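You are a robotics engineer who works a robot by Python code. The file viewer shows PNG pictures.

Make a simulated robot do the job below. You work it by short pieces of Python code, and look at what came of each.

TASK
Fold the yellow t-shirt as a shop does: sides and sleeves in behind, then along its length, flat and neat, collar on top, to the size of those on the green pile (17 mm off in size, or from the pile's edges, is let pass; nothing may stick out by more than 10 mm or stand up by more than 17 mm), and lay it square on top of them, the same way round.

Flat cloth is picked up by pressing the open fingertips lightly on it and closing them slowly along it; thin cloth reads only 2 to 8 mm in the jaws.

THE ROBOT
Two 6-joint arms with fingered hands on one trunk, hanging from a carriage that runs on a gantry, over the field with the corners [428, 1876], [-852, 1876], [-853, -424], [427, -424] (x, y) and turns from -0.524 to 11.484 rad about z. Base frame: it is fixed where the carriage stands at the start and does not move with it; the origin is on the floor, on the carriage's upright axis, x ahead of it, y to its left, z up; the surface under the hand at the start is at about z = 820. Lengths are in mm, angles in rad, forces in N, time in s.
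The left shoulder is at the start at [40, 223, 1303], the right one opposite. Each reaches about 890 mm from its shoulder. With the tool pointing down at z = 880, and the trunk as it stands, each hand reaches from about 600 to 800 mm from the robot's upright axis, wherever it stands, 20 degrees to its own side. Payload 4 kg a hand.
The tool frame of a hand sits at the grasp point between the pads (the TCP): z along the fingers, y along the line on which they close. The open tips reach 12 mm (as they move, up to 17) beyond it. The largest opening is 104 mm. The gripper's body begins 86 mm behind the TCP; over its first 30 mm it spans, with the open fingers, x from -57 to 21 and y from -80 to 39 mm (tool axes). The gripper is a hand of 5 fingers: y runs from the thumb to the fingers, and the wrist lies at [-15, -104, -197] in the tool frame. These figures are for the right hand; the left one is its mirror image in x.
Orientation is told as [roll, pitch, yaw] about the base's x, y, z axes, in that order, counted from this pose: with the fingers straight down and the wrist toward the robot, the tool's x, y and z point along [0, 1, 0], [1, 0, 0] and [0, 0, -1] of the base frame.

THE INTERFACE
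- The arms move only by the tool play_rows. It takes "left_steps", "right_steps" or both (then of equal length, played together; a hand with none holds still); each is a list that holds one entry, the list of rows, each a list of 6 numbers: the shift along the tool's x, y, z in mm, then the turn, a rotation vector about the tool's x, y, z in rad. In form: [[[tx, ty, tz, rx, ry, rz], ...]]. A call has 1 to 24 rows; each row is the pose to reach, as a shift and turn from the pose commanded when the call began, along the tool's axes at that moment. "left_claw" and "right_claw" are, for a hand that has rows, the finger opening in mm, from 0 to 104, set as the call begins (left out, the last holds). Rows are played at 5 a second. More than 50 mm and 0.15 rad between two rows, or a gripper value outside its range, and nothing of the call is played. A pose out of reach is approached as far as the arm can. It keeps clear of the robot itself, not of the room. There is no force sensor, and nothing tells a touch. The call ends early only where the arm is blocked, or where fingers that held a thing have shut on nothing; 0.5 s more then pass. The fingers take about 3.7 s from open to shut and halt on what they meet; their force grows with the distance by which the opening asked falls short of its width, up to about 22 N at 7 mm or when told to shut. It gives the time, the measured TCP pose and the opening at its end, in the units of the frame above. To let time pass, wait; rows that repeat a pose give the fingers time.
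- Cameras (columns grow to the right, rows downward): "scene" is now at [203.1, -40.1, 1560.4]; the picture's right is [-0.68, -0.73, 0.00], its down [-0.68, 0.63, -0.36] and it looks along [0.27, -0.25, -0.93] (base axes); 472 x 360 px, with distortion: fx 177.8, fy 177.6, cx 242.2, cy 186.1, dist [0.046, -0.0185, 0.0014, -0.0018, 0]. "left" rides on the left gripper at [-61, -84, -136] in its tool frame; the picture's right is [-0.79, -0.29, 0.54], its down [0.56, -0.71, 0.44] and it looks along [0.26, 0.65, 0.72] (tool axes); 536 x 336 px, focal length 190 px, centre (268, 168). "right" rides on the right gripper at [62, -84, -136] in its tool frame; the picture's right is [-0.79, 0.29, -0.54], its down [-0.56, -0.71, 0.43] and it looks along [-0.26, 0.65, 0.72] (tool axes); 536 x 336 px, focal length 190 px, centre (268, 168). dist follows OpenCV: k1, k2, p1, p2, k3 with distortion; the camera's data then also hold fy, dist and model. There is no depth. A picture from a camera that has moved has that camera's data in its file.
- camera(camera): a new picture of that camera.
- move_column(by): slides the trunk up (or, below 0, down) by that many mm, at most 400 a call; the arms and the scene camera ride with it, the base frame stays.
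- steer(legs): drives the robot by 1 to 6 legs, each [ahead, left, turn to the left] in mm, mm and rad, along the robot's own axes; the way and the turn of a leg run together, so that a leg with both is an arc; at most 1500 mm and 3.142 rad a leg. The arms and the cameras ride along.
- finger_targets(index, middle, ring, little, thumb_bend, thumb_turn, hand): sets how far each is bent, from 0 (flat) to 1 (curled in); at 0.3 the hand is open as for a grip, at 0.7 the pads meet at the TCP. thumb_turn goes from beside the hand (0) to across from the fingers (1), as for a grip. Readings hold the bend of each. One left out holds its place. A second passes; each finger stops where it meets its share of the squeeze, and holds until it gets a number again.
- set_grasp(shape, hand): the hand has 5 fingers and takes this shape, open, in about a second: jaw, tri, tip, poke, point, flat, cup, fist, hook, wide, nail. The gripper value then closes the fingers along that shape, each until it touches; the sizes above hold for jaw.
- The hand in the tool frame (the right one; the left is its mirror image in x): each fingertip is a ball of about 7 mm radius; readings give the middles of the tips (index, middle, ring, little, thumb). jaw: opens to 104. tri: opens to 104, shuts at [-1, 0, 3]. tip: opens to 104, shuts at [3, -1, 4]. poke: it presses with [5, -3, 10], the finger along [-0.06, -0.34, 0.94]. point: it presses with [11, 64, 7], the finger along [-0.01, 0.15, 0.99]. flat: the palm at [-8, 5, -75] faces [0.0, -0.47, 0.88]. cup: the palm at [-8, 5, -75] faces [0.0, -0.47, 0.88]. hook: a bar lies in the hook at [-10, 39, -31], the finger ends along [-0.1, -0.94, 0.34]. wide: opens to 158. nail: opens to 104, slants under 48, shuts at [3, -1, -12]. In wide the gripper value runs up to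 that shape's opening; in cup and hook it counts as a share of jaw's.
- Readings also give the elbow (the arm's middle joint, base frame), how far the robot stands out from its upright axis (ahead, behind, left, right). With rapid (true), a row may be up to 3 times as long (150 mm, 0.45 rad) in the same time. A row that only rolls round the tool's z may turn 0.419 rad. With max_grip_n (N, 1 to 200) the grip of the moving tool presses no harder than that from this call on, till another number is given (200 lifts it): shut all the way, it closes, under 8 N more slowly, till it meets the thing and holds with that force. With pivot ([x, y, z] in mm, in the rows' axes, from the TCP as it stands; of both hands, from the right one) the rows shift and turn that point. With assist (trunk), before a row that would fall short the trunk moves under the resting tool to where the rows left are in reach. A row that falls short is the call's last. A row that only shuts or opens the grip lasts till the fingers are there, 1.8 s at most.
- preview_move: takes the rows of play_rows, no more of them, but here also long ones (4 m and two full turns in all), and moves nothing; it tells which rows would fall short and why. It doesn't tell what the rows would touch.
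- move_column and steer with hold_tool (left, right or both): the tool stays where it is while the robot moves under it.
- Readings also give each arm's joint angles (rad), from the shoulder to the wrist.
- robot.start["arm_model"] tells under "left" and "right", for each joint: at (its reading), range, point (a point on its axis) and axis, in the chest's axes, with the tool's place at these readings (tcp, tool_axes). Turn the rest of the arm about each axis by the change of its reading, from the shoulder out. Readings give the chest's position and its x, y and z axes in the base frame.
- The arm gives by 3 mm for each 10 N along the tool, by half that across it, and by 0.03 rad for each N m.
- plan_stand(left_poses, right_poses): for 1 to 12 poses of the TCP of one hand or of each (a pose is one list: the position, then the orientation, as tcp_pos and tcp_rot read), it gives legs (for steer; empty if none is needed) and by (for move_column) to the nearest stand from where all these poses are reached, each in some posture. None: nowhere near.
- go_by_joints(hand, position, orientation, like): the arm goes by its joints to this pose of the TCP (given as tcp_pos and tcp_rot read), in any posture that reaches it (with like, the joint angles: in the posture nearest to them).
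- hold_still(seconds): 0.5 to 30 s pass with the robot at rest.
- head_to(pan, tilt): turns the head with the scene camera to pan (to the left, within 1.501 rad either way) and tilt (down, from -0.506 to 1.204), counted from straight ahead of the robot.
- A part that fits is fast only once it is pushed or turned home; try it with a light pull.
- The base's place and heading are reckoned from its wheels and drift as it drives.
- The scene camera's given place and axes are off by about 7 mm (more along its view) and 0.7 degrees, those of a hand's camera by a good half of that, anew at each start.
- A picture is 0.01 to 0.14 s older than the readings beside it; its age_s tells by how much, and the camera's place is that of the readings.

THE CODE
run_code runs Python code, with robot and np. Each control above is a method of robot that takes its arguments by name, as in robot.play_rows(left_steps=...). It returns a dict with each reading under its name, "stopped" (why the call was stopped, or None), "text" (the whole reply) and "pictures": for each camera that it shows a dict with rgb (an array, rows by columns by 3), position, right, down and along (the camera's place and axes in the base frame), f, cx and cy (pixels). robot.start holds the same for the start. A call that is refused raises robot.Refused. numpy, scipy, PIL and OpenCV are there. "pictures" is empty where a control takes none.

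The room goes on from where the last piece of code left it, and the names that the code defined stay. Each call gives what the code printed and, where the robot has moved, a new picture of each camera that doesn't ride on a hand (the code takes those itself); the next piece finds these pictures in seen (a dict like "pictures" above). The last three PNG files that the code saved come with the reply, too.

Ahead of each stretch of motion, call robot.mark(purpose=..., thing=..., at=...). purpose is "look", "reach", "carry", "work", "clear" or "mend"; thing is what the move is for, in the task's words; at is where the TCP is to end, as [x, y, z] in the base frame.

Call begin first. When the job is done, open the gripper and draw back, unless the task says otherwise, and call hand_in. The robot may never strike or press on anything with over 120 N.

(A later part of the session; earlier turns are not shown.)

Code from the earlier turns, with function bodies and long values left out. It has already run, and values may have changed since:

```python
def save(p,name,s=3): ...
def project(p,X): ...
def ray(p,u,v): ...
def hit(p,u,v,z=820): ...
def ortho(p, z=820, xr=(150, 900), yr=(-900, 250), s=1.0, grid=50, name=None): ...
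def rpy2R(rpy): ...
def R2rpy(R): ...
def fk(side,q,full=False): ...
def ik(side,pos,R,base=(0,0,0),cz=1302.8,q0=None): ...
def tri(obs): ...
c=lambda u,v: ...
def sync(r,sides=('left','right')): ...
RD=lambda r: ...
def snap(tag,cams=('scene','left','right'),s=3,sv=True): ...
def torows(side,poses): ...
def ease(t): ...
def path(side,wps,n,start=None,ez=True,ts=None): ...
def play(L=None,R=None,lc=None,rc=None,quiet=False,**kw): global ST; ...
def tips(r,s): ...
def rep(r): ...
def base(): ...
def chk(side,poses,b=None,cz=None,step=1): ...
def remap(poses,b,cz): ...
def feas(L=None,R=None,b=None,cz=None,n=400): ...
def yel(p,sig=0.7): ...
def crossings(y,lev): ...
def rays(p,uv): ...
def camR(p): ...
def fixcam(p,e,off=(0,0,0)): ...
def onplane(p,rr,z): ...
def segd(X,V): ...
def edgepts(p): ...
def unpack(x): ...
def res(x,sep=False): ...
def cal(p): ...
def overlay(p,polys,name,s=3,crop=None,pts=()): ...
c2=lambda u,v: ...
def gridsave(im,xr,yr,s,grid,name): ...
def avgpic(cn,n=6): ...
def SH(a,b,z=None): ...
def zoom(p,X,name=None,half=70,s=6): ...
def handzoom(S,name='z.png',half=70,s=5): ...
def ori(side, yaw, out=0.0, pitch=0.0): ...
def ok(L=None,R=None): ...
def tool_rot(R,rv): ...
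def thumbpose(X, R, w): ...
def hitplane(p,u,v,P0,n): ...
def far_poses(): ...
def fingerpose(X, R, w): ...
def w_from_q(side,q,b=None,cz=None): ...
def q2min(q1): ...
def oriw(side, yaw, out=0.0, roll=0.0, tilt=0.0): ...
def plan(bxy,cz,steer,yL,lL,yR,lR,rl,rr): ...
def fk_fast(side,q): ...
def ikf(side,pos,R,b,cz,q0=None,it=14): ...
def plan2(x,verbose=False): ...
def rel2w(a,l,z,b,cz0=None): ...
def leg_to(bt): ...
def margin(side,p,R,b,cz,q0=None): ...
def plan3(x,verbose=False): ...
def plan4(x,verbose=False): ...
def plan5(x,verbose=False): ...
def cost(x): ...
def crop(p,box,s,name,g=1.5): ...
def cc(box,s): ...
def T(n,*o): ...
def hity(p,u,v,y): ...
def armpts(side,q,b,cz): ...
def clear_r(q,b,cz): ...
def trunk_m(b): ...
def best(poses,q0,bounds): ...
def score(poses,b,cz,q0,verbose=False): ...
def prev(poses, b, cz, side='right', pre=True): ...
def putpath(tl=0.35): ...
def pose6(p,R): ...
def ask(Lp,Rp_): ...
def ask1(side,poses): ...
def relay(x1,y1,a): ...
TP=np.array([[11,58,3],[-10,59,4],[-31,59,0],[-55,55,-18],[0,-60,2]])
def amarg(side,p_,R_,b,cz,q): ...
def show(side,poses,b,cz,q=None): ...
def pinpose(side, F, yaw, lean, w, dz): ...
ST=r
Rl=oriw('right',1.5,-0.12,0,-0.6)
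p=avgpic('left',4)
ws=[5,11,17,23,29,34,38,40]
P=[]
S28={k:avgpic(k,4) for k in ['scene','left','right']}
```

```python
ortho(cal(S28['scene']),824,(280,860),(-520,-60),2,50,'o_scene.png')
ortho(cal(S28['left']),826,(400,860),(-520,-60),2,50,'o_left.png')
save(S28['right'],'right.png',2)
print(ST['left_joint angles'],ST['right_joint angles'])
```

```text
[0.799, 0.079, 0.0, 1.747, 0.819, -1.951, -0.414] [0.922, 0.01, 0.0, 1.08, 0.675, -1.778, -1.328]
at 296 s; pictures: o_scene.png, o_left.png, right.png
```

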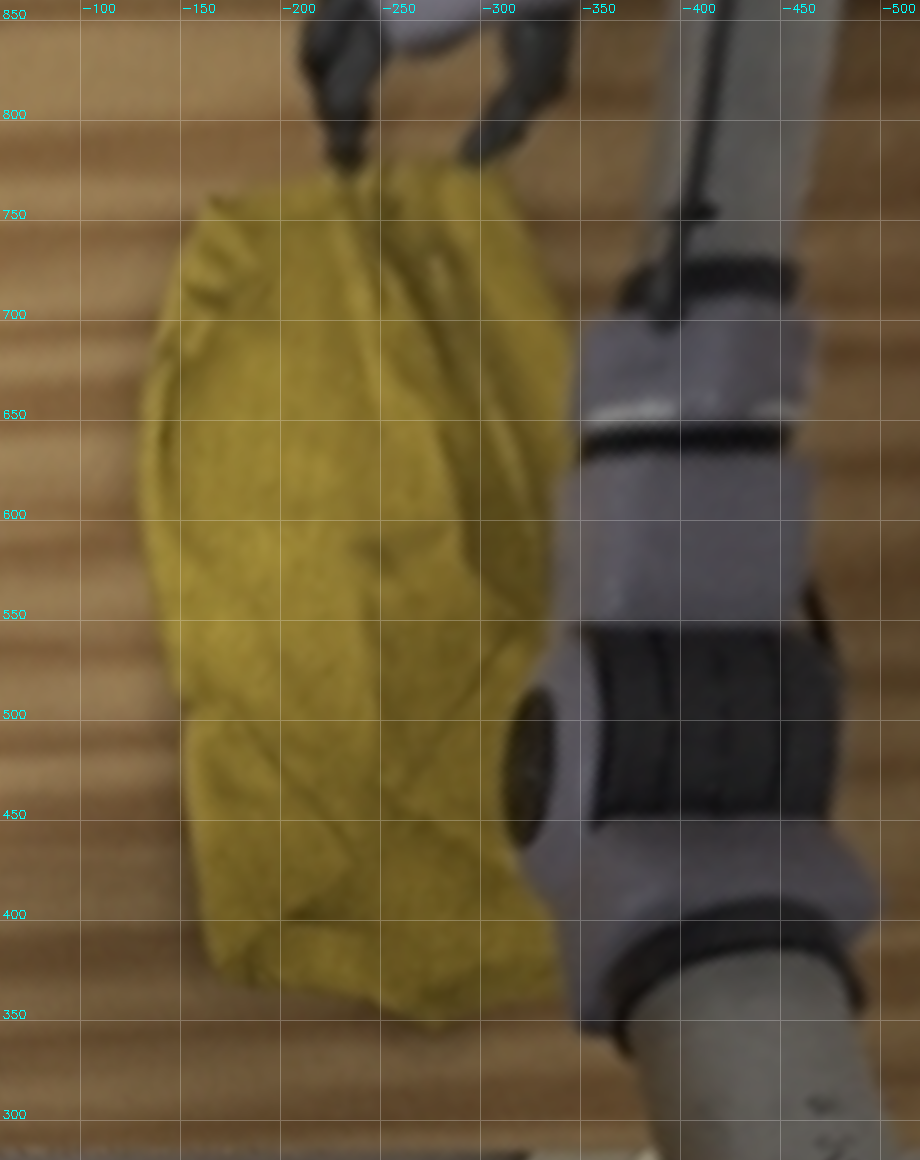

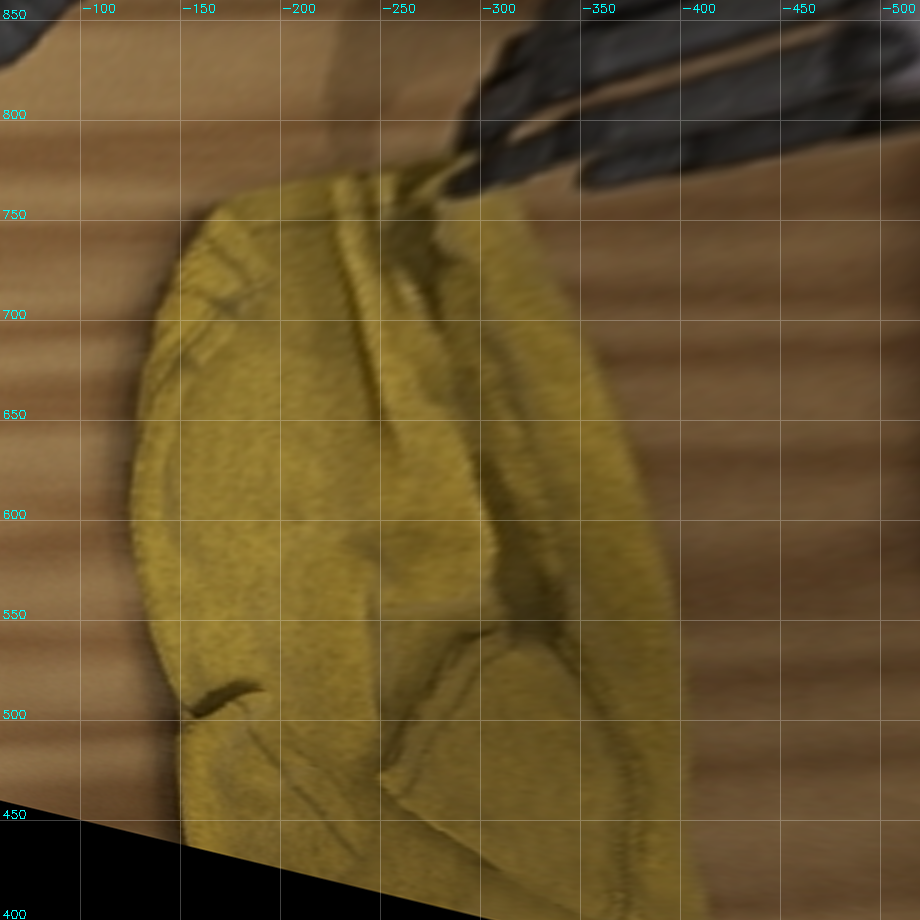

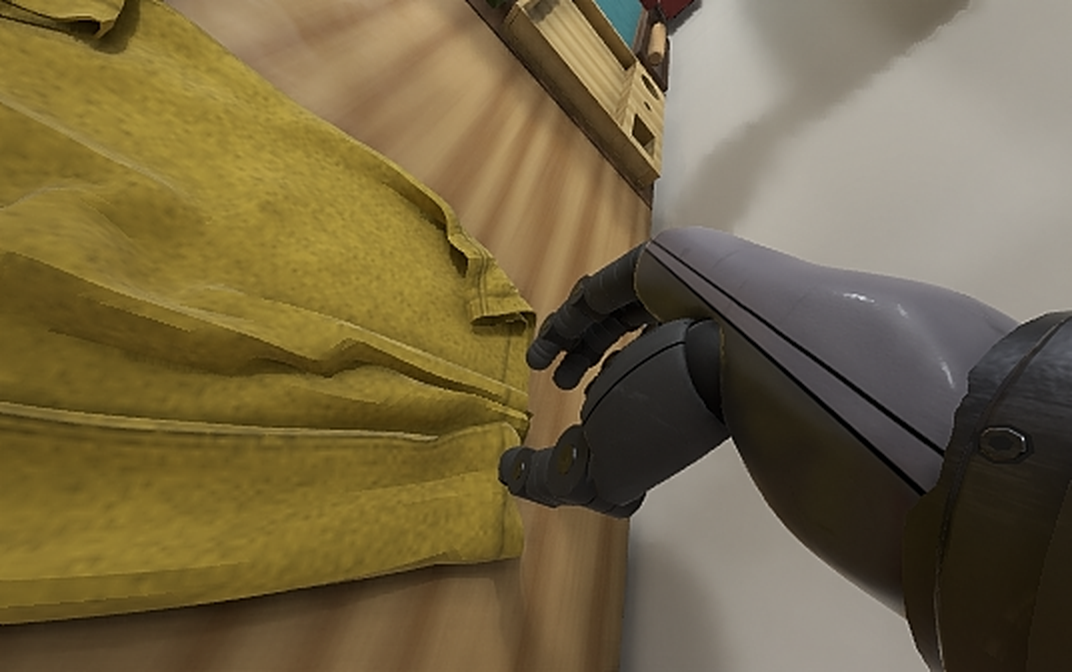

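```python
def presspose(side,F,yaw,z,lean=-0.05,tl_=0.013):
    R_=oriw(side,yaw,lean,0,tl_)
    p_=np.array([F[0],F[1],0.])-R_@np.array([0,58.5,3.5]); p_[2]=z
    return (p_,R_)
A0=presspose('right',(760,-288),0.38,829.0)
A1=presspose('right',(779,-352),0.09,829.0)
Am=presspose('right',(772,-320),0.235,829.0)
for a in (A0,Am,A1): print(np.round(a[0]),np.round(a[0]+(a[1]@TP.T).T).tolist())
show('right',[A0,A1],base(),ST['chest position'][2],q=ST['right_joint angles'])
P=path('right',[((718,-300,878),oriw('right',0.55,-0.06,0,0.013)),(A0[0]+[0,0,25],A0[1]),A0],18,ts=[0,0.62,0.82,1])
ok(None,P)
```

```text
[ 706. -310.  829.] [[755.0, -278.0, 826.0], [764.0, -297.0, 826.0], [772.0, -316.0, 831.0], [776.0, -339.0, 850.0], [650.0, -332.0, 826.0]]
[ 715. -333.  829.] [[769.0, -309.0, 826.0], [775.0, -330.0, 826.0], [780.0, -350.0, 831.0], [781.0, -373.0, 850.0], [657.0, -348.0, 826.0]]
[ 721. -357.  829.] [[778.0, -341.0, 826.0], [780.0, -362.0, 826.0], [782.0, -383.0, 831.0], [780.0, -406.0, 850.0], [661.0, -363.0, 826.0]]
r [ 706. -310.  829.] [ 0.52 -0.04  0.    1.56  0.15 -1.45 -0.36] m -14 lim 7 elb [ 318. -293.  911.] wr [ 608. -354. 1025.]
r [ 721. -357.  829.] [ 0.54  0.    0.    1.49  0.02 -1.37 -0.11] m -10 lim 7 elb [ 325. -308.  915.] wr [ 615. -372. 1025.]
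at 296 s; pictures: scene
```

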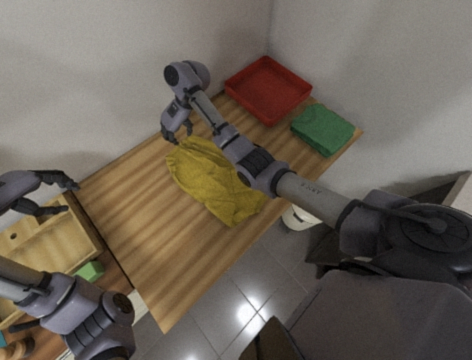

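```python
RP=[A0,A1,((465,-210,833),oriw('right',1.7,-0.15)),((485,-250,900),oriw('right',1.7,-0.15,0,0.1)),((505,-320,842),oriw('right',1.7,-0.15,0,0.4))]
LP=[((722,-190,835),oriw('left',-1.3,-0.12)),((755,-125,850),oriw('left',-1.3,-0.12)),((760,-200,885),oriw('left',-1.3,-0.12,0,-0.1)),((765,-245,842),oriw('left',-1.3,-0.12,0,-0.4))]
def marg(x):
    b=(x[0],x[1],x[2]); m=1e9
    for side,PP in (('right',RP),('left',LP)):
        q=np.array(ST[side+'_joint angles'])
        for p_,R_ in PP:
            mm,q,_,_=amarg(side,np.array(p_,float),R_,b,x[3],q); m=min(m,mm)
    return m
import time; t0=time.time()
for x in [(82,-83,0,1240),(82,-83,0,1280),(82,-83,-0.15,1240),(100,-130,0,1250),(100,-130,-0.1,1250),(120,-160,0,1270),(120,-120,-0.2,1270),(140,-160,-0.1,1290),(140,-200,0,1290)]:
    print(x,round(marg(x)))
print(time.time()-t0)
```

```text
(82, -83, 0, 1240) -1098
(82, -83, 0, 1280) -273
(82, -83, -0.15, 1240) -366
(100, -130, 0, 1250) -444
(100, -130, -0.1, 1250) -143
(120, -160, 0, 1270) -369
(120, -120, -0.2, 1270) -171
(140, -160, -0.1, 1290) -192
(140, -200, 0, 1290) -215
0.07785654067993164
at 296 s; pictures: none, as the robot has not moved
```

```python
for x in [(82,-83,0,1240),(100,-130,-0.1,1250)]:
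    print(x)
    show('right',[(np.array(p_,float),R_) for p_,R_ in RP],x[:3],x[3],q=ST['right_joint angles'])
    show('left',[(np.array(p_,float),R_) for p_,R_ in LP],x[:3],x[3],q=ST['left_joint angles'])
```

```text
(82, -83, 0, 1240)
r [ 706. -310.  829.] [ 0.47 -0.03  0.    1.48  0.16 -1.33 -0.38] m 23 lim 7 elb [ 306. -294.  948.] wr [ 608. -354. 1025.]
r [ 721. -357.  829.] [ 0.5   0.01  0.    1.41  0.02 -1.25 -0.11] m 27 lim 7 elb [ 313. -309.  952.] wr [ 615. -372. 1025.]
r [ 465. -210.  833.] [ 0.08 -0.19  0.    2.14  0.55 -2.09 -1.43] m -28 lim 3 elb [ 179. -242.  905.] wr [ 464. -315. 1030.]
r [ 485. -250.  900.] [ 0.19  0.18  0.    2.21  1.1  -2.02 -1.06] m -12 lim 7 elb [ 215. -367.  913.] wr [ 486. -374. 1086.]
r [ 505. -320.  842.] [ 0.14  0.56  0.    1.81  1.63 -1.62 -1.36] m 96 lim 2 elb [ 192. -488.  955.] wr [ 513. -493.  983.]
l [ 722. -190.  835.] [ 0.9  -0.49  0.    0.67  0.18 -1.16 -1.05] m -55 lim 0 elb [ 379.  -21. 1074.] wr [ 686.  -92. 1033.]
l [ 755. -125.  850.] [ 0.98 -0.37  0.    0.63  0.31 -1.22 -1.12] m -6 lim 0 elb [ 406.   17. 1086.] wr [ 719.  -27. 1048.]
l [ 760. -200.  885.] [ 0.91 -0.45  0.    1.23  3.   -3.96 -4.04] m -922 lim 3 elb [ 385.   -9. 1073.] wr [ 634. -126. 1232.]
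l [ 765. -245.  842.] [ 1.44 -0.42  0.    0.2   3.26 -5.39 -4.1 ] m -1098 lim 3 elb [ 438.    1. 1231.] wr [ 697. -180. 1237.]
(100, -130, -0.1, 1250)
r [ 706. -310.  829.] [ 0.48 -0.27  0.    1.41 -0.02 -1.28 -0.45] m -10 lim 0 elb [ 305. -283.  969.] wr [ 608. -354. 1025.]
r [ 721. -357.  829.] [ 0.5  -0.22  0.    1.35 -0.15 -1.2  -0.16] m 13 lim 0 elb [ 312. -300.  970.] wr [ 615. -372. 1025.]
r [ 465. -210.  833.] [ 0.07 -0.55  0.    2.02  0.13 -2.09 -1.75] m -143 lim 0 elb [ 185. -182.  959.] wr [ 464. -315. 1030.]
r [ 485. -250.  900.] [ 0.21 -0.29  0.    2.14  0.63 -2.25 -1.35] m -76 lim 3 elb [ 226. -268.  934.] wr [ 486. -374. 1086.]
r [ 505. -320.  842.] [ 0.18  0.25  0.    1.84  1.37 -1.8  -1.35] m 60 lim 3 elb [ 198. -449.  927.] wr [ 513. -493.  983.]
l [ 722. -190.  835.] [ 0.66 -0.36  0.    1.13  0.21 -1.39 -1.07] m -21 lim 0 elb [ 370.  -56. 1015.] wr [ 686.  -92. 1033.]
l [ 755. -125.  850.] [ 0.74 -0.22  0.    1.1   0.35 -1.44 -1.1 ] m 45 lim 0 elb [ 401.  -12. 1022.] wr [ 719.  -27. 1048.]
l [ 760. -200.  885.] [ 0.9  -0.37  0.    0.87  0.15 -1.39 -0.99] m -10 lim 0 elb [ 417.  -64. 1074.] wr [ 729. -121. 1092.]
l [ 765. -245.  842.] [ 1.5  -0.45  0.    0.2   0.06 -0.81 -0.78] m -137 lim 0 elb [ 457.  -92. 1260.] wr [ 754. -201. 1268.]
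at 296 s; pictures: none, as the robot has not moved
```

```python
robot.mark(purpose='mend',thing='yellow t-shirt, right side flap',at=A0[0].tolist())
r=robot.move_column(by=45); ST=r; sync(r); rep(r)
P=path('right',[((716,-302,892),oriw('right',0.55,-0.06,0,0.013)),(A0[0]+[0,0,32],A0[1]),(A0[0]+[0,0,14],A0[1])],15,ts=[0,0.66,0.88,1])
ok(None,P)
r=play(None,P,rc=104)
S29={k:avgpic(k,4) for k in ['scene','left','right']}
save(S29['right'],'right.png',2)
crop(S29['left'],(290,30,465,170),7,'lc.png',1.6)
print(np.round(tips(ST,'right'),1))
```

```text
t 297.6 stopped None chest [83.2, -83.0, 1239.9]
  left [672.9, 83.7, 1057.2] [-0.091, -0.162, -0.941] err [0. 0. 0.] w 35.1 bend [0.56, 0.56, 0.56, 0.56, 0.56, 1.0]
     tips [[-7.8, 25.5, 4.7], [9.8, 25.7, 3.6], [28.2, 24.9, 0.4], [48.8, 26.3, -12.0], [0.4, -25.8, 3.0]]
  right [739.9, -254.7, 924.9] [-0.119, -0.014, 1.503] err [0. 0. 0.] w 39.4 bend [0.54, 0.55, 0.55, 0.55, 0.55, 1.0]
     tips [[7.9, 27.0, 4.0], [-10.1, 26.8, 4.0], [-27.3, 27.0, 0.6], [-49.5, 27.0, -12.4], [0.9, -28.6, 2.7]]
t 301.5 stopped None chest [83.2, -83.1, 1239.8]
  left [673.0, 83.7, 1057.4] [-0.089, -0.164, -0.939] err [0.1 0.  0.2] w 35.1 bend [0.56, 0.56, 0.56, 0.56, 0.56, 1.0]
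     tips [[-7.8, 25.5, 4.7], [9.8, 25.7, 3.6], [28.2, 24.9, 0.4], [48.8, 26.3, -12.0], [0.4, -25.8, 3.0]]
  right [707.0, -308.9, 844.0] [-0.051, -0.014, 0.38] err [1.4 0.7 1. ] w 97.9 bend [0.31, 0.3, 0.3, 0.33, 0.33, 0.98]
     tips [[11.2, 57.2, 4.4], [-10.4, 58.8, 3.9], [-31.2, 59.0, 0.2], [-53.5, 52.3, -16.8], [0.2, -59.0, 2.1]]
[[ 756.1 -277.5  839.8]
 [ 765.6 -296.9  841.5]
 [ 773.3 -316.   846.2]
 [ 774.8 -338.4  864.2]
 [ 652.2 -330.7  841.1]]
at 302 s; pictures: scene, right.png, lc.png
```

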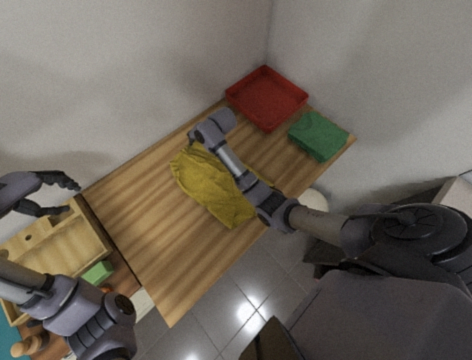

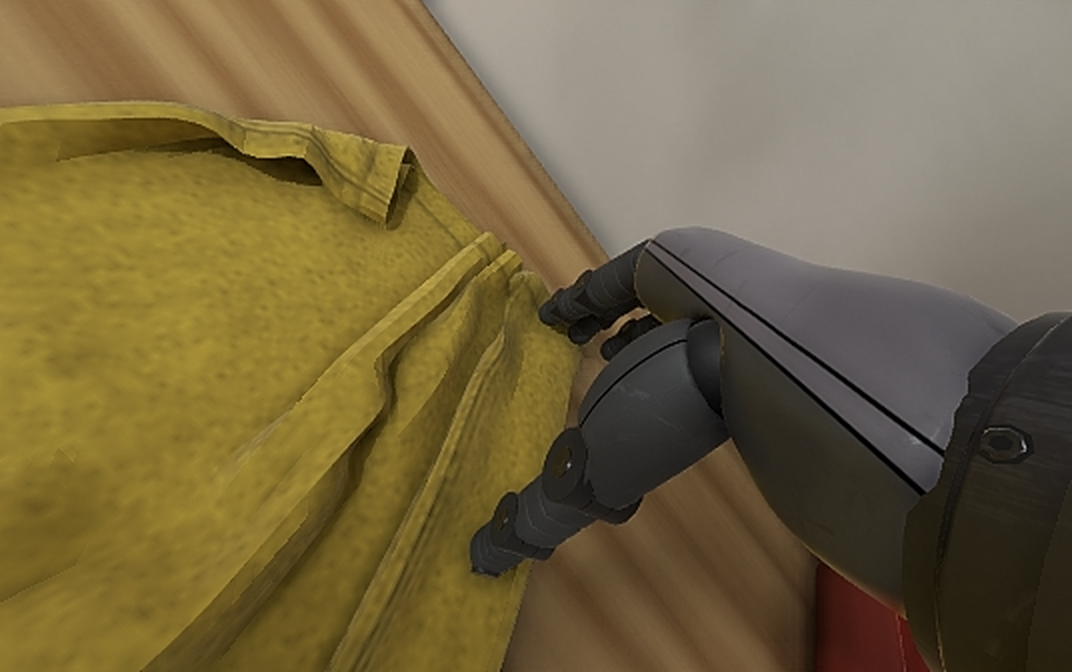

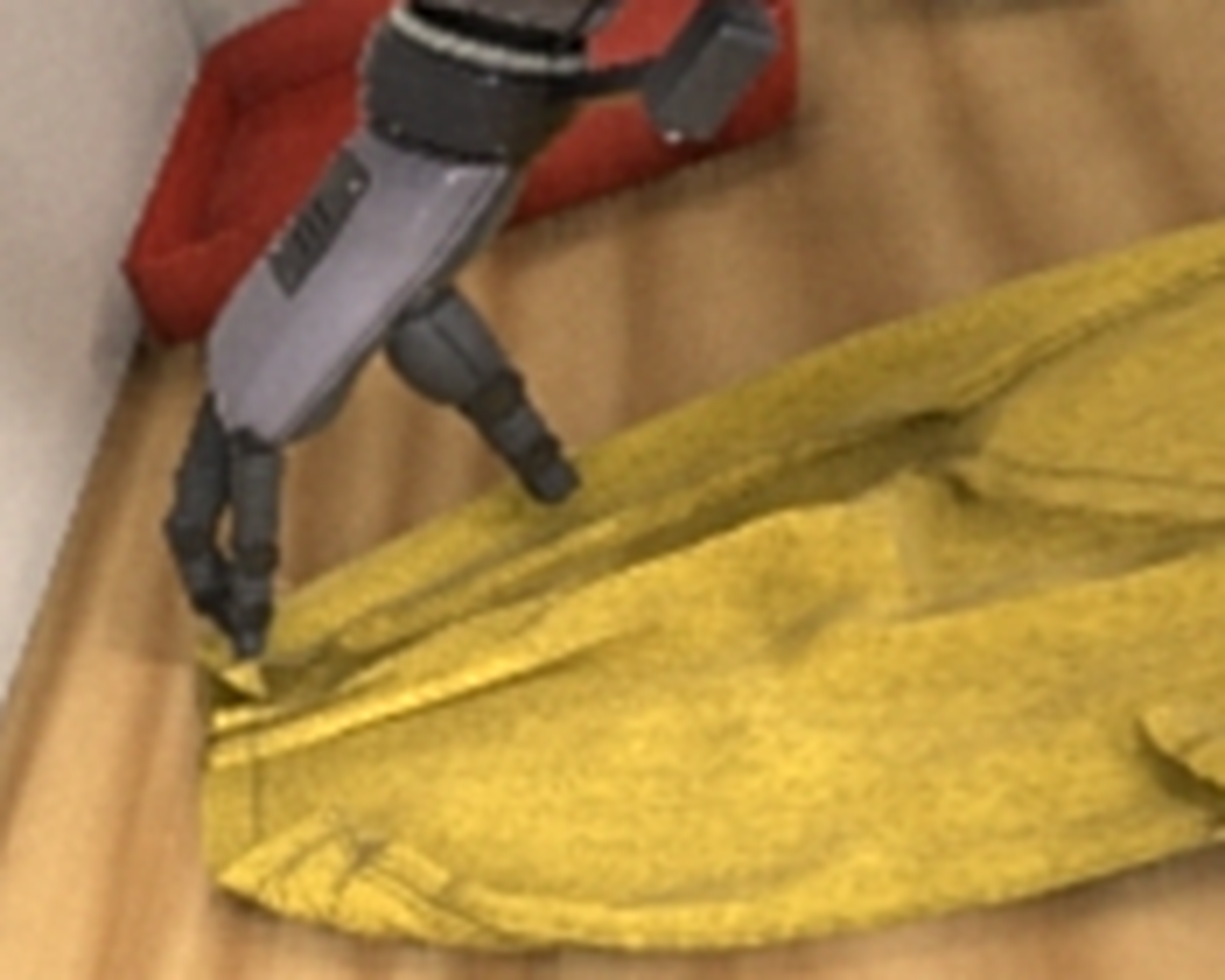

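```python
P=path('right',[A0],3)+path('right',[Am,A1],12,start=A0)
ok(None,P)
robot.mark(purpose='mend',thing='yellow t-shirt, pleats at the hem',at=A1[0].tolist())
r=play(None,P)
S30={k:avgpic(k,4) for k in ['scene','left','right']}
save(S30['right'],'right.png',2)
ortho(cal(S30['left']),826,(400,860),(-520,-60),2,50,'o_left.png')
ortho(cal(S30['scene']),824,(280,860),(-520,-60),2,50,'o_scene.png')
print(np.round(tips(ST,'right'),1))
```

```text
t 305.6 stopped None chest [83.5, -83.1, 1239.8]
  left [673.2, 83.7, 1057.6] [-0.089, -0.166, -0.939] err [0.3 0.  0.4] w 35.1 bend [0.56, 0.56, 0.56, 0.56, 0.56, 1.0]
     tips [[-7.8, 25.5, 4.7], [9.8, 25.7, 3.6], [28.2, 24.9, 0.4], [48.8, 26.3, -12.0], [0.4, -25.8, 3.0]]
  right [723.5, -354.9, 833.1] [-0.04, -0.017, 0.091] err [2.8 2.2 4.1] w 101.0 bend [0.34, 0.3, 0.3, 0.33, 0.3, 0.98]
     tips [[11.3, 54.0, 4.2], [-10.4, 58.8, 3.9], [-31.2, 59.0, 0.2], [-53.5, 52.3, -16.8], [0.2, -59.0, 2.1]]
[[ 776.3 -338.9  829.4]
 [ 783.1 -360.1  830.6]
 [ 785.1 -380.6  835.2]
 [ 780.1 -402.7  852.9]
 [ 664.8 -360.1  830. ]]
at 306 s; pictures: scene, right.png, o_left.png, o_scene.png
```

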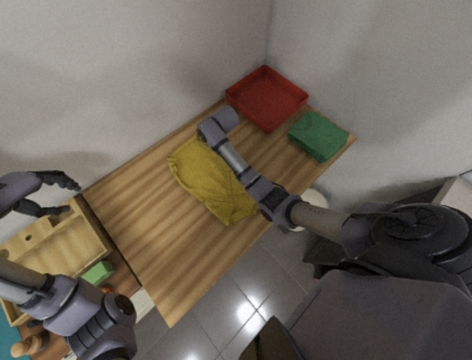

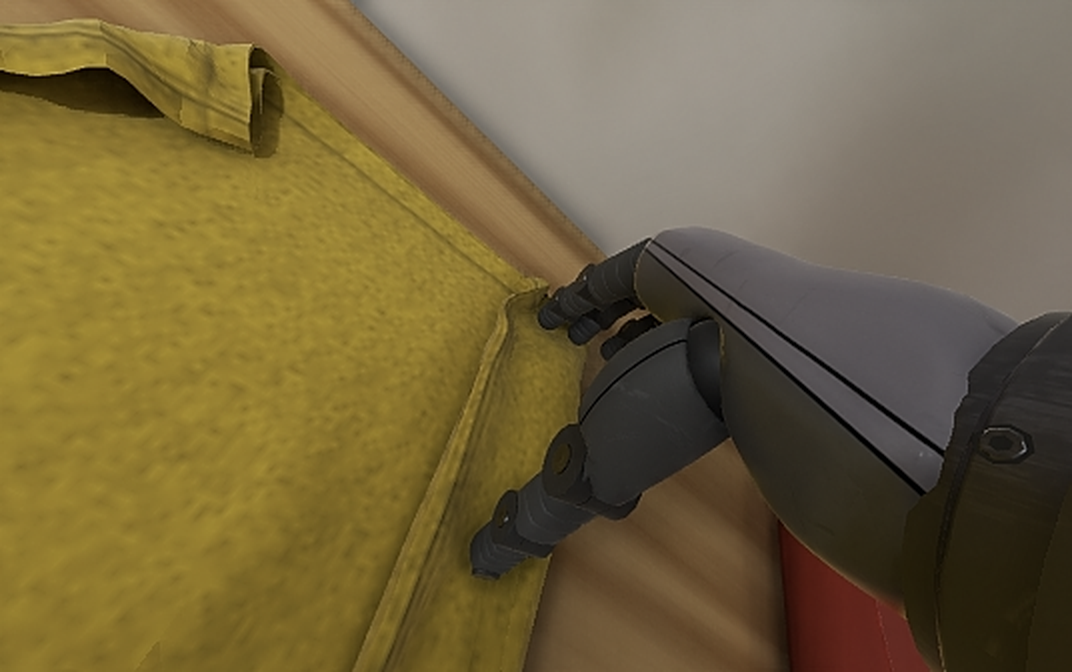

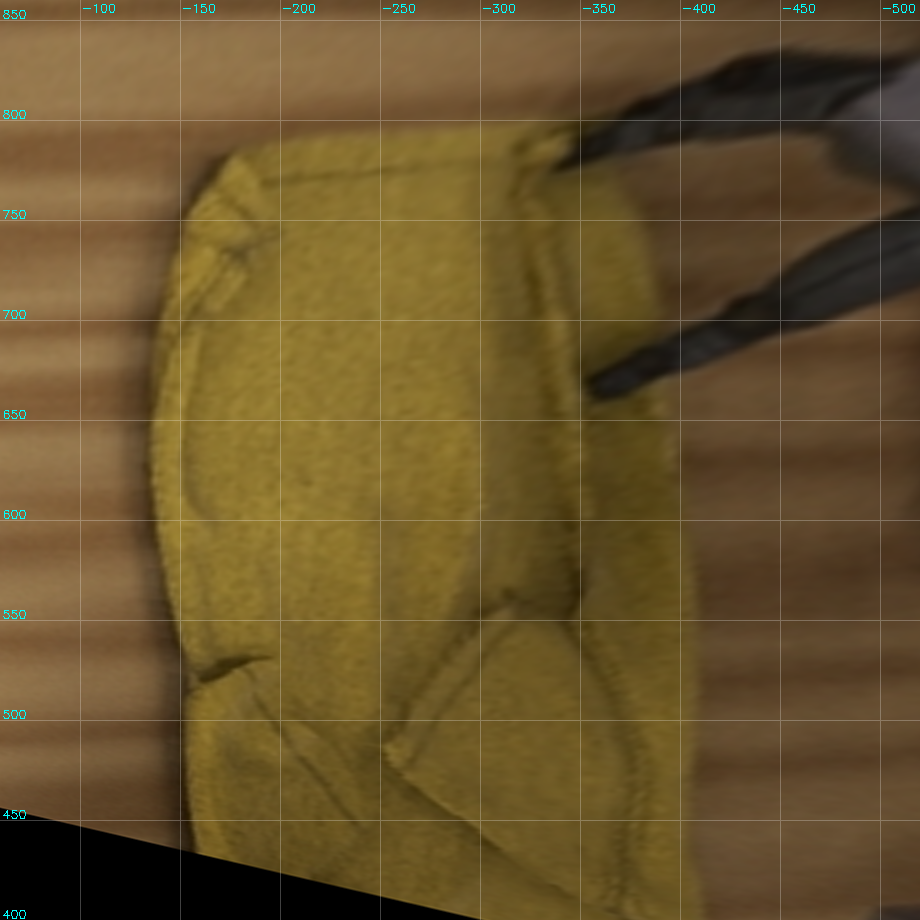

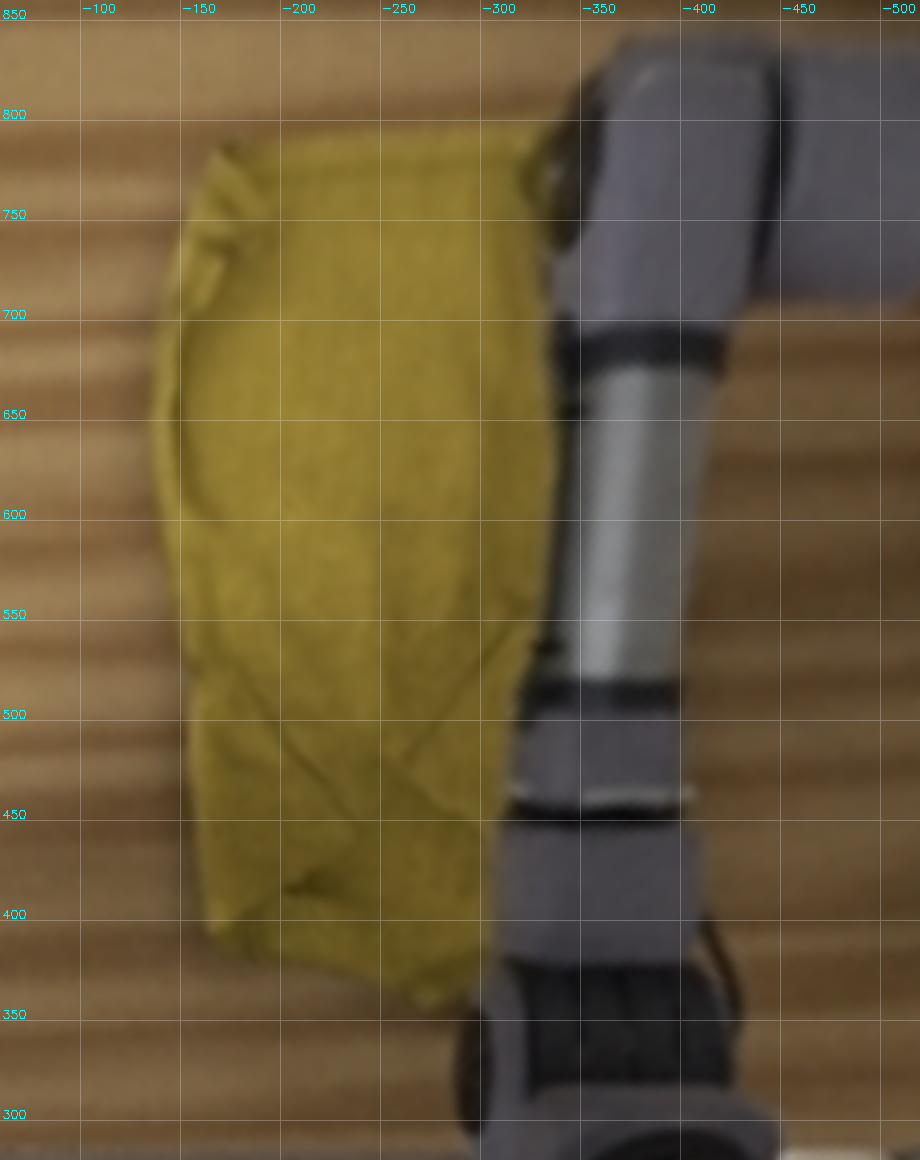

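```python
pr=cal(avgpic('right',8)); pl=cal(avgpic('left',10)); ps=cal(S30['scene'])
crop(pr,(0,0,170,100),7,'rc.png',1.8)
print(project(pl,np.array([[742,-197,830],[787,-172,824]])))
crop(pl,(280,110,360,180),14,'lc.png',1.5)
ortho(pr,832,(650,820),(-260,-90),6,10,'o_right.png');
```

```text
[[328.15112674 144.95530003]
 [310.25812093 155.86111216]]
at 306 s; pictures: rc.png, lc.png, o_right.png
```

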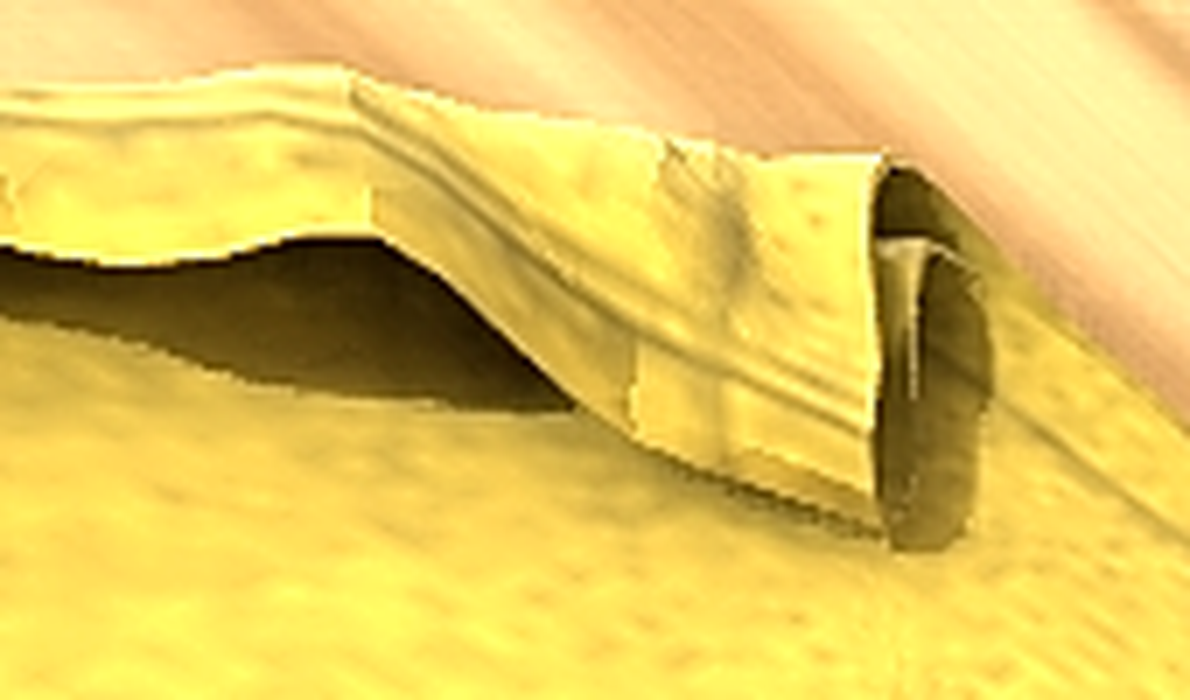

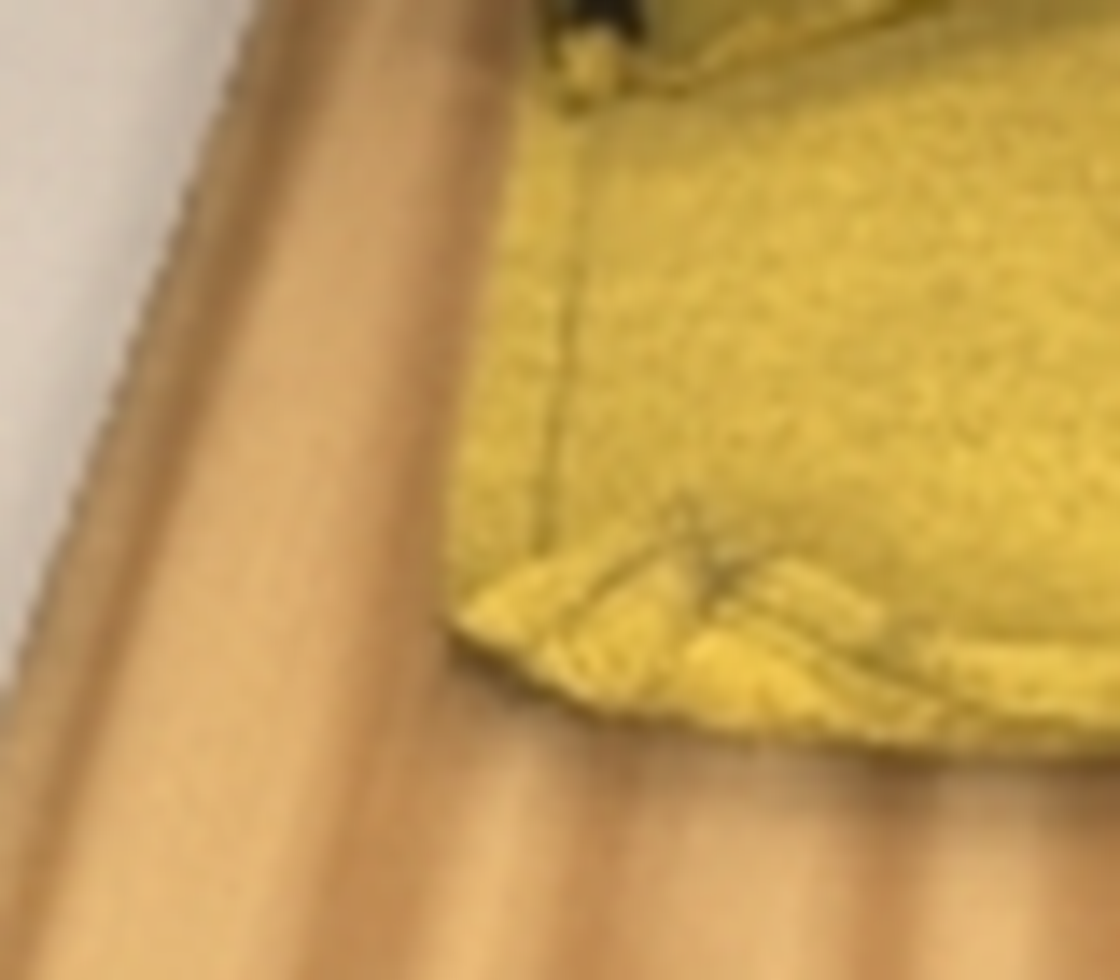

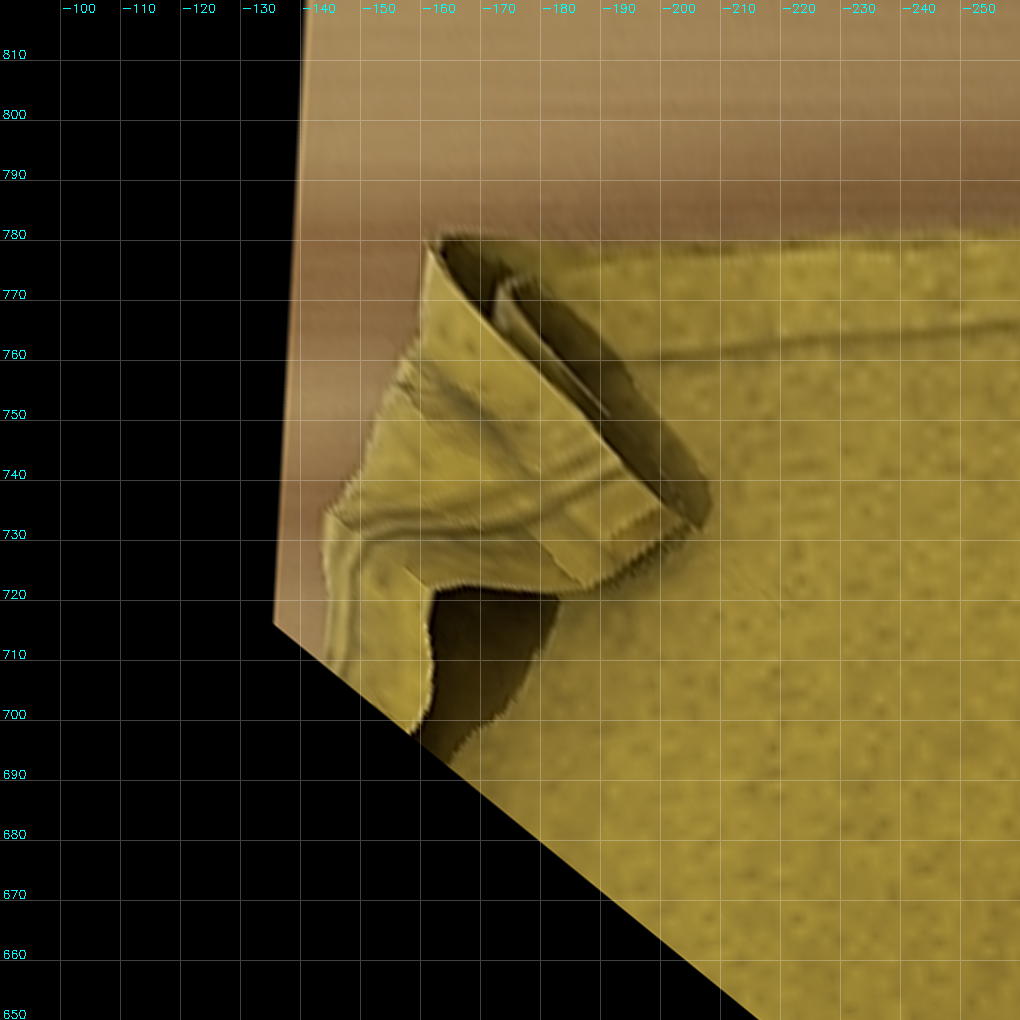

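```python
T('tip',(pr,126.4,77.1),(pl,329.3,145.7))
T('arch',(pr,52.9,34),(pl,342,153.6))
T('arch2',(pr,52.9,34),(pl,338,150))
T('apex',(pr,126,22),(pl,312.5,154.5))
for u,v in [(0,245),(140,265),(300,240),(370,238),(450,280),(570,405),(650,450),(340,68),(200,80)]:
    print((u,v),[np.round(hit(pr,u/7,v/7,z)[:2]).tolist() for z in (826,832,838,844)])
b=base();cz=ST['chest position'][2]
show('right',[(np.array(a,float),R_) for a,R_ in [((720,-165,835),oriw('right',1.5,-0.15)),((728,-200,868),oriw('right',1.5,-0.15,0,0.1)),((732,-240,841),oriw('right',1.5,-0.2,0,0.3)),((732,-240,841),oriw('right',1.45,-0.25,0,0.5)),((732,-240,841),oriw('right',1.35,-0.2,0,0.5))]],b,cz,q=[0.9,0,0,1,0.6,-1.7,-1.4])
```

```text
tip [ 740.5 -199.7  823.3] [[1.2, -0.8], [0.4, 0.2]]
arch [ 711.2 -165.7  832.7] [[-12.6, 5.3], [-3.3, -1.1]]
arch2 [ 713.8 -169.8  838.4] [[-3.4, 1.6], [-0.9, -0.3]]
apex [ 774.7 -165.4  835.6] [[0.1, -0.1], [0.1, 0.0]]
(0, 245) [[701.0, -152.0], [697.0, -159.0], [694.0, -165.0], [691.0, -171.0]]
(140, 265) [[707.0, -156.0], [704.0, -162.0], [700.0, -168.0], [697.0, -174.0]]
(300, 240) [[720.0, -156.0], [716.0, -162.0], [712.0, -168.0], [708.0, -174.0]]
(370, 238) [[725.0, -157.0], [721.0, -163.0], [717.0, -169.0], [712.0, -175.0]]
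(450, 280) [[727.0, -163.0], [723.0, -168.0], [719.0, -174.0], [714.0, -180.0]]
(570, 405) [[724.0, -178.0], [720.0, -183.0], [716.0, -188.0], [712.0, -193.0]]
(650, 450) [[726.0, -185.0], [722.0, -189.0], [718.0, -194.0], [713.0, -199.0]]
(340, 68) [[739.0, -138.0], [734.0, -145.0], [730.0, -151.0], [725.0, -158.0]]
(200, 80) [[727.0, -138.0], [723.0, -145.0], [718.0, -152.0], [714.0, -158.0]]
r [ 720. -165.  835.] [ 0.77 -0.17  0.    1.05  0.49 -1.57 -1.38] m 68 lim 0 elb [ 380. -248. 1018.] wr [ 698. -268. 1032.]
r [ 728. -200.  868.] [ 0.8  -0.06  0.    1.1   0.68 -1.63 -1.37] m 96 lim 7 elb [ 388. -285. 1021.] wr [ 705. -322. 1054.]
r [ 732. -240.  841.] [ 0.76  0.09  0.    1.01  1.   -1.52 -1.51] m 84 lim 1 elb [ 380. -339. 1013.] wr [ 696. -396.  998.]
r [ 732. -240.  841.] [ 0.69  0.16  0.    1.04  1.25 -1.41 -1.56] m 72 lim 7 elb [ 361. -362.  997.] wr [ 676. -420.  962.]
r [ 732. -240.  841.] [ 0.65  0.16  0.    1.11  1.22 -1.36 -1.45] m 63 lim 7 elb [ 351. -360.  988.] wr [ 667. -416.  963.]
at 306 s; pictures: none, as the robot has not moved
```

```python
Rg=oriw('right',1.5,-0.15,0,0.4)
G0=thumbpose([707,-194,832.0],Rg,40)
print(np.round(G0[0]), np.round(G0[0]+(Rg@np.array([[8,27,4],[-10,27,4],[-27,27,0.5],[-49,27,-12]]).T).T).tolist())
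P=path('right',[(A1[0]+[0,2,22],A1[1]),((720,-300,885),oriw('right',0.5,-0.08,0,0.1)),(G0[0]+[2,-14,36],oriw('right',1.4,-0.15,0,0.37)),(G0[0]+[0,-2,14],Rg),G0],22,ts=[0,0.13,0.36,0.76,0.88,1])
ok(None,P)
robot.mark(purpose='reach',thing='yellow t-shirt, left hem corner',at=G0[0].tolist())
r=play(None,P[:3],quiet=True)
r=play(None,P[3:],rc=40)
print(np.round(tips(ST,'right'),1))
p=avgpic('right',4); crop(p,(130,90,360,280),5,'rc.png',1.8)
p=avgpic('left',4); crop(p,(280,90,400,190),9,'lc.png',1.5)
```

```text
[ 708. -169.  846.] [[703.0, -142.0, 851.0], [721.0, -144.0, 854.0], [737.0, -148.0, 859.0], [756.0, -155.0, 874.0]]
t 310.9 stopped None chest [83.3, -83.1, 1239.8]
  left [673.0, 83.8, 1057.7] [-0.089, -0.164, -0.939] err [0.1 0.1 0.5] w 35.1 bend [0.56, 0.56, 0.56, 0.56, 0.56, 1.0]
     tips [[-7.8, 25.5, 4.7], [9.8, 25.7, 3.6], [28.2, 24.9, 0.4], [48.8, 26.3, -12.0], [0.4, -25.8, 3.0]]
  right [710.5, -167.7, 847.6] [-0.15, -0.407, 1.496] err [2.1 1.3 2. ] w 40.2 bend [0.54, 0.54, 0.55, 0.55, 0.54, 1.0]
     tips [[7.9, 27.8, 3.7], [-10.4, 26.1, 4.1], [-27.9, 26.8, -0.3], [-49.1, 27.3, -12.3], [0.6, -28.4, 3.3]]
[[ 705.3 -139.8  854.2]
 [ 723.2 -143.6  855.6]
 [ 739.7 -147.   862.3]
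 [ 758.4 -153.9  876.3]
 [ 708.6 -192.4  833.3]]
at 311 s; pictures: scene, rc.png, lc.png
```

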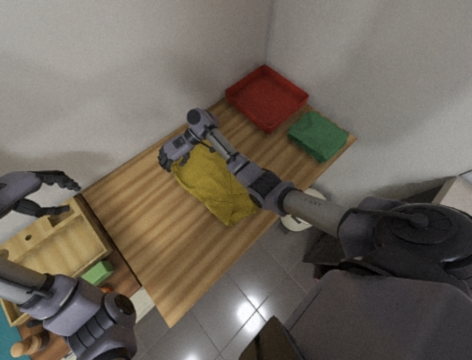

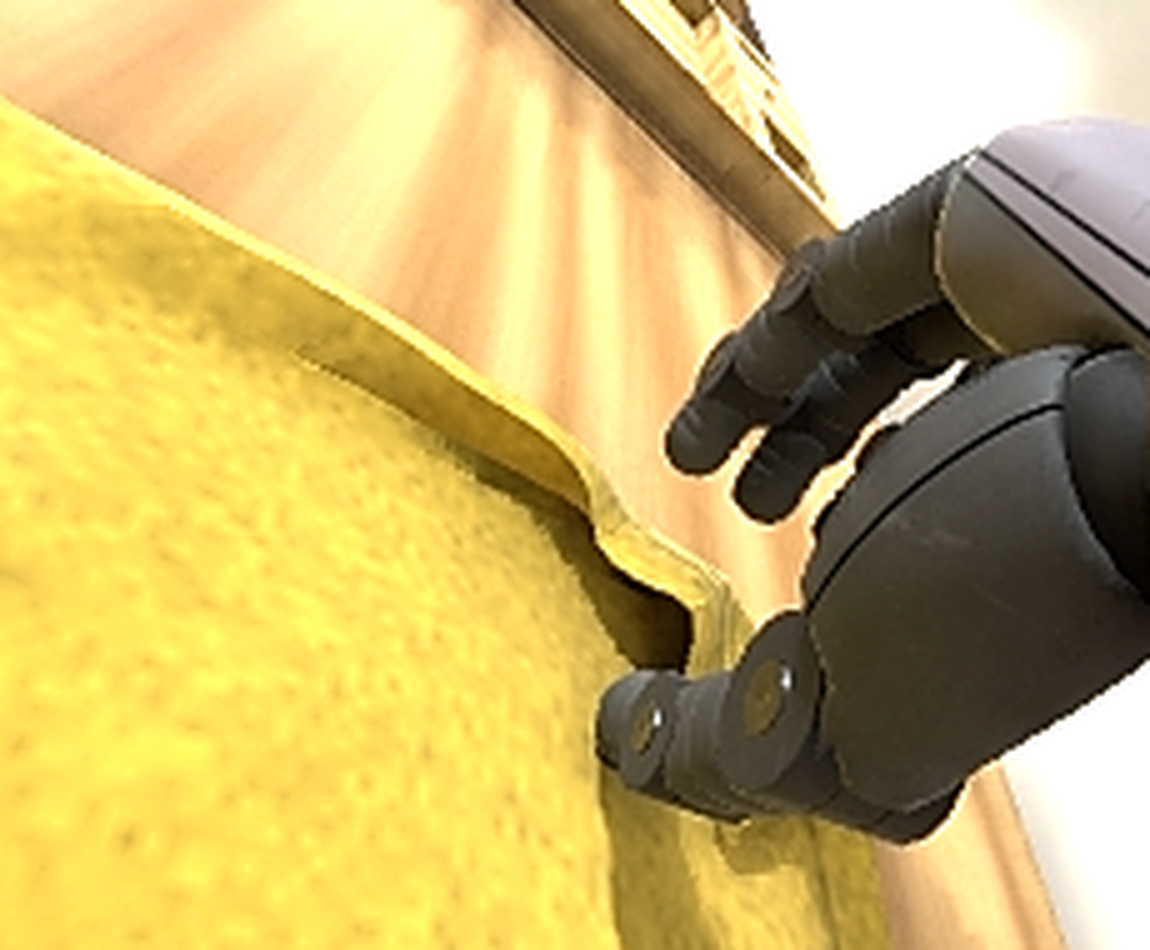

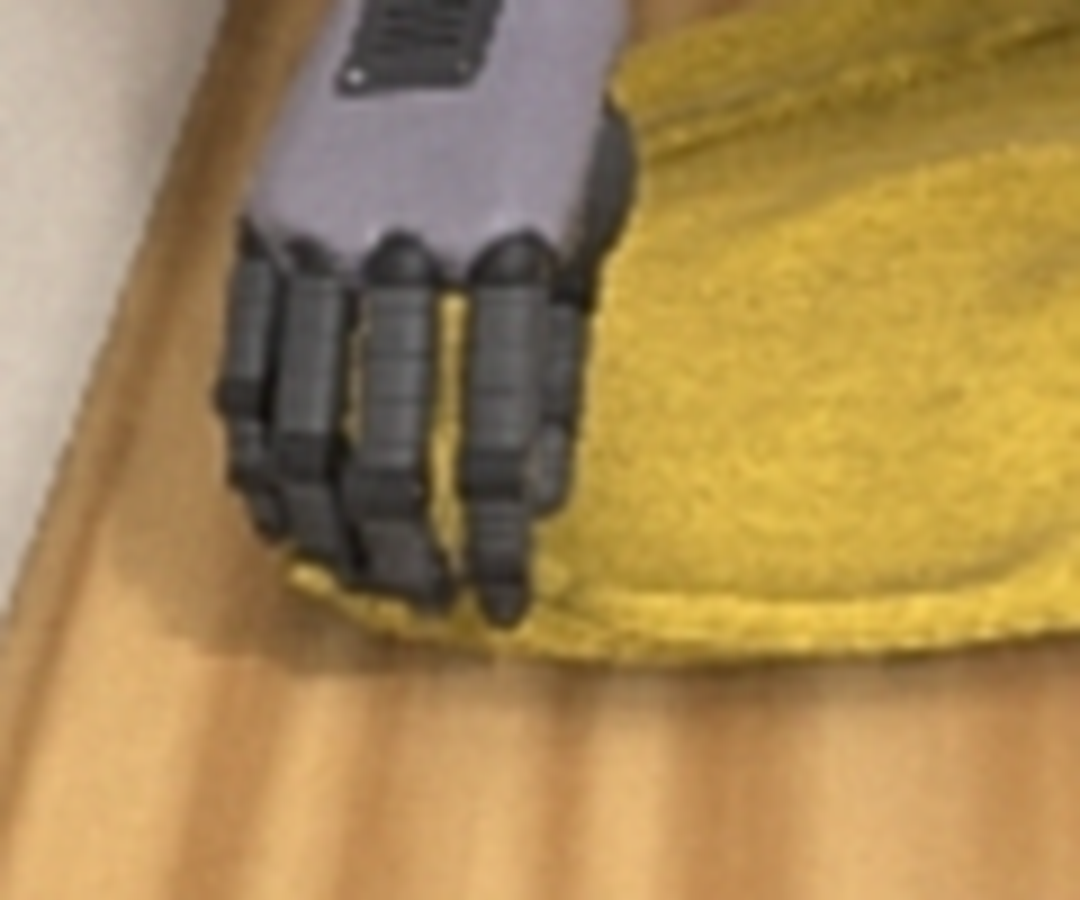

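```python
P=[]
for k in range(1,10):
    w=max(40-5.3*k,1); y=-194+31*min(1,k/6.0)
    P.append(thumbpose([706,y,830.5],Rg,w))
ok(None,P)
r=play(None,P,rc=0)
print(np.round(tips(ST,'right'),1))
p=avgpic('right',4); crop(p,(130,90,360,280),5,'rc.png',1.8)
p=avgpic('left',4); crop(p,(280,90,400,190),9,'lc.png',1.5)
```

```text
t 313.1 stopped None chest [83.2, -83.1, 1239.8]
  left [673.0, 83.8, 1057.8] [-0.089, -0.164, -0.939] err [0.1 0.1 0.6] w 35.1 bend [0.56, 0.56, 0.56, 0.56, 0.56, 1.0]
     tips [[-7.8, 25.5, 4.7], [9.8, 25.7, 3.6], [28.2, 24.9, 0.4], [48.8, 26.3, -12.0], [0.4, -25.8, 3.0]]
  right [707.8, -155.0, 838.2] [-0.15, -0.405, 1.496] err [1.7 1.  1.7] w 0.0 bend [0.7, 0.71, 0.72, 0.72, 0.7, 1.0]
     tips [[6.0, 2.6, 4.4], [-9.5, 3.7, 5.1], [-25.7, -0.7, 0.1], [-43.1, 2.4, -12.4], [-1.3, -6.5, 4.0]]
[[ 702.9 -150.2  834.4]
 [ 718.3 -150.9  836.3]
 [ 733.  -159.   841.4]
 [ 748.1 -163.2  856.3]
 [ 709.3 -159.6  832.2]]
at 313 s; pictures: scene, rc.png, lc.png
```

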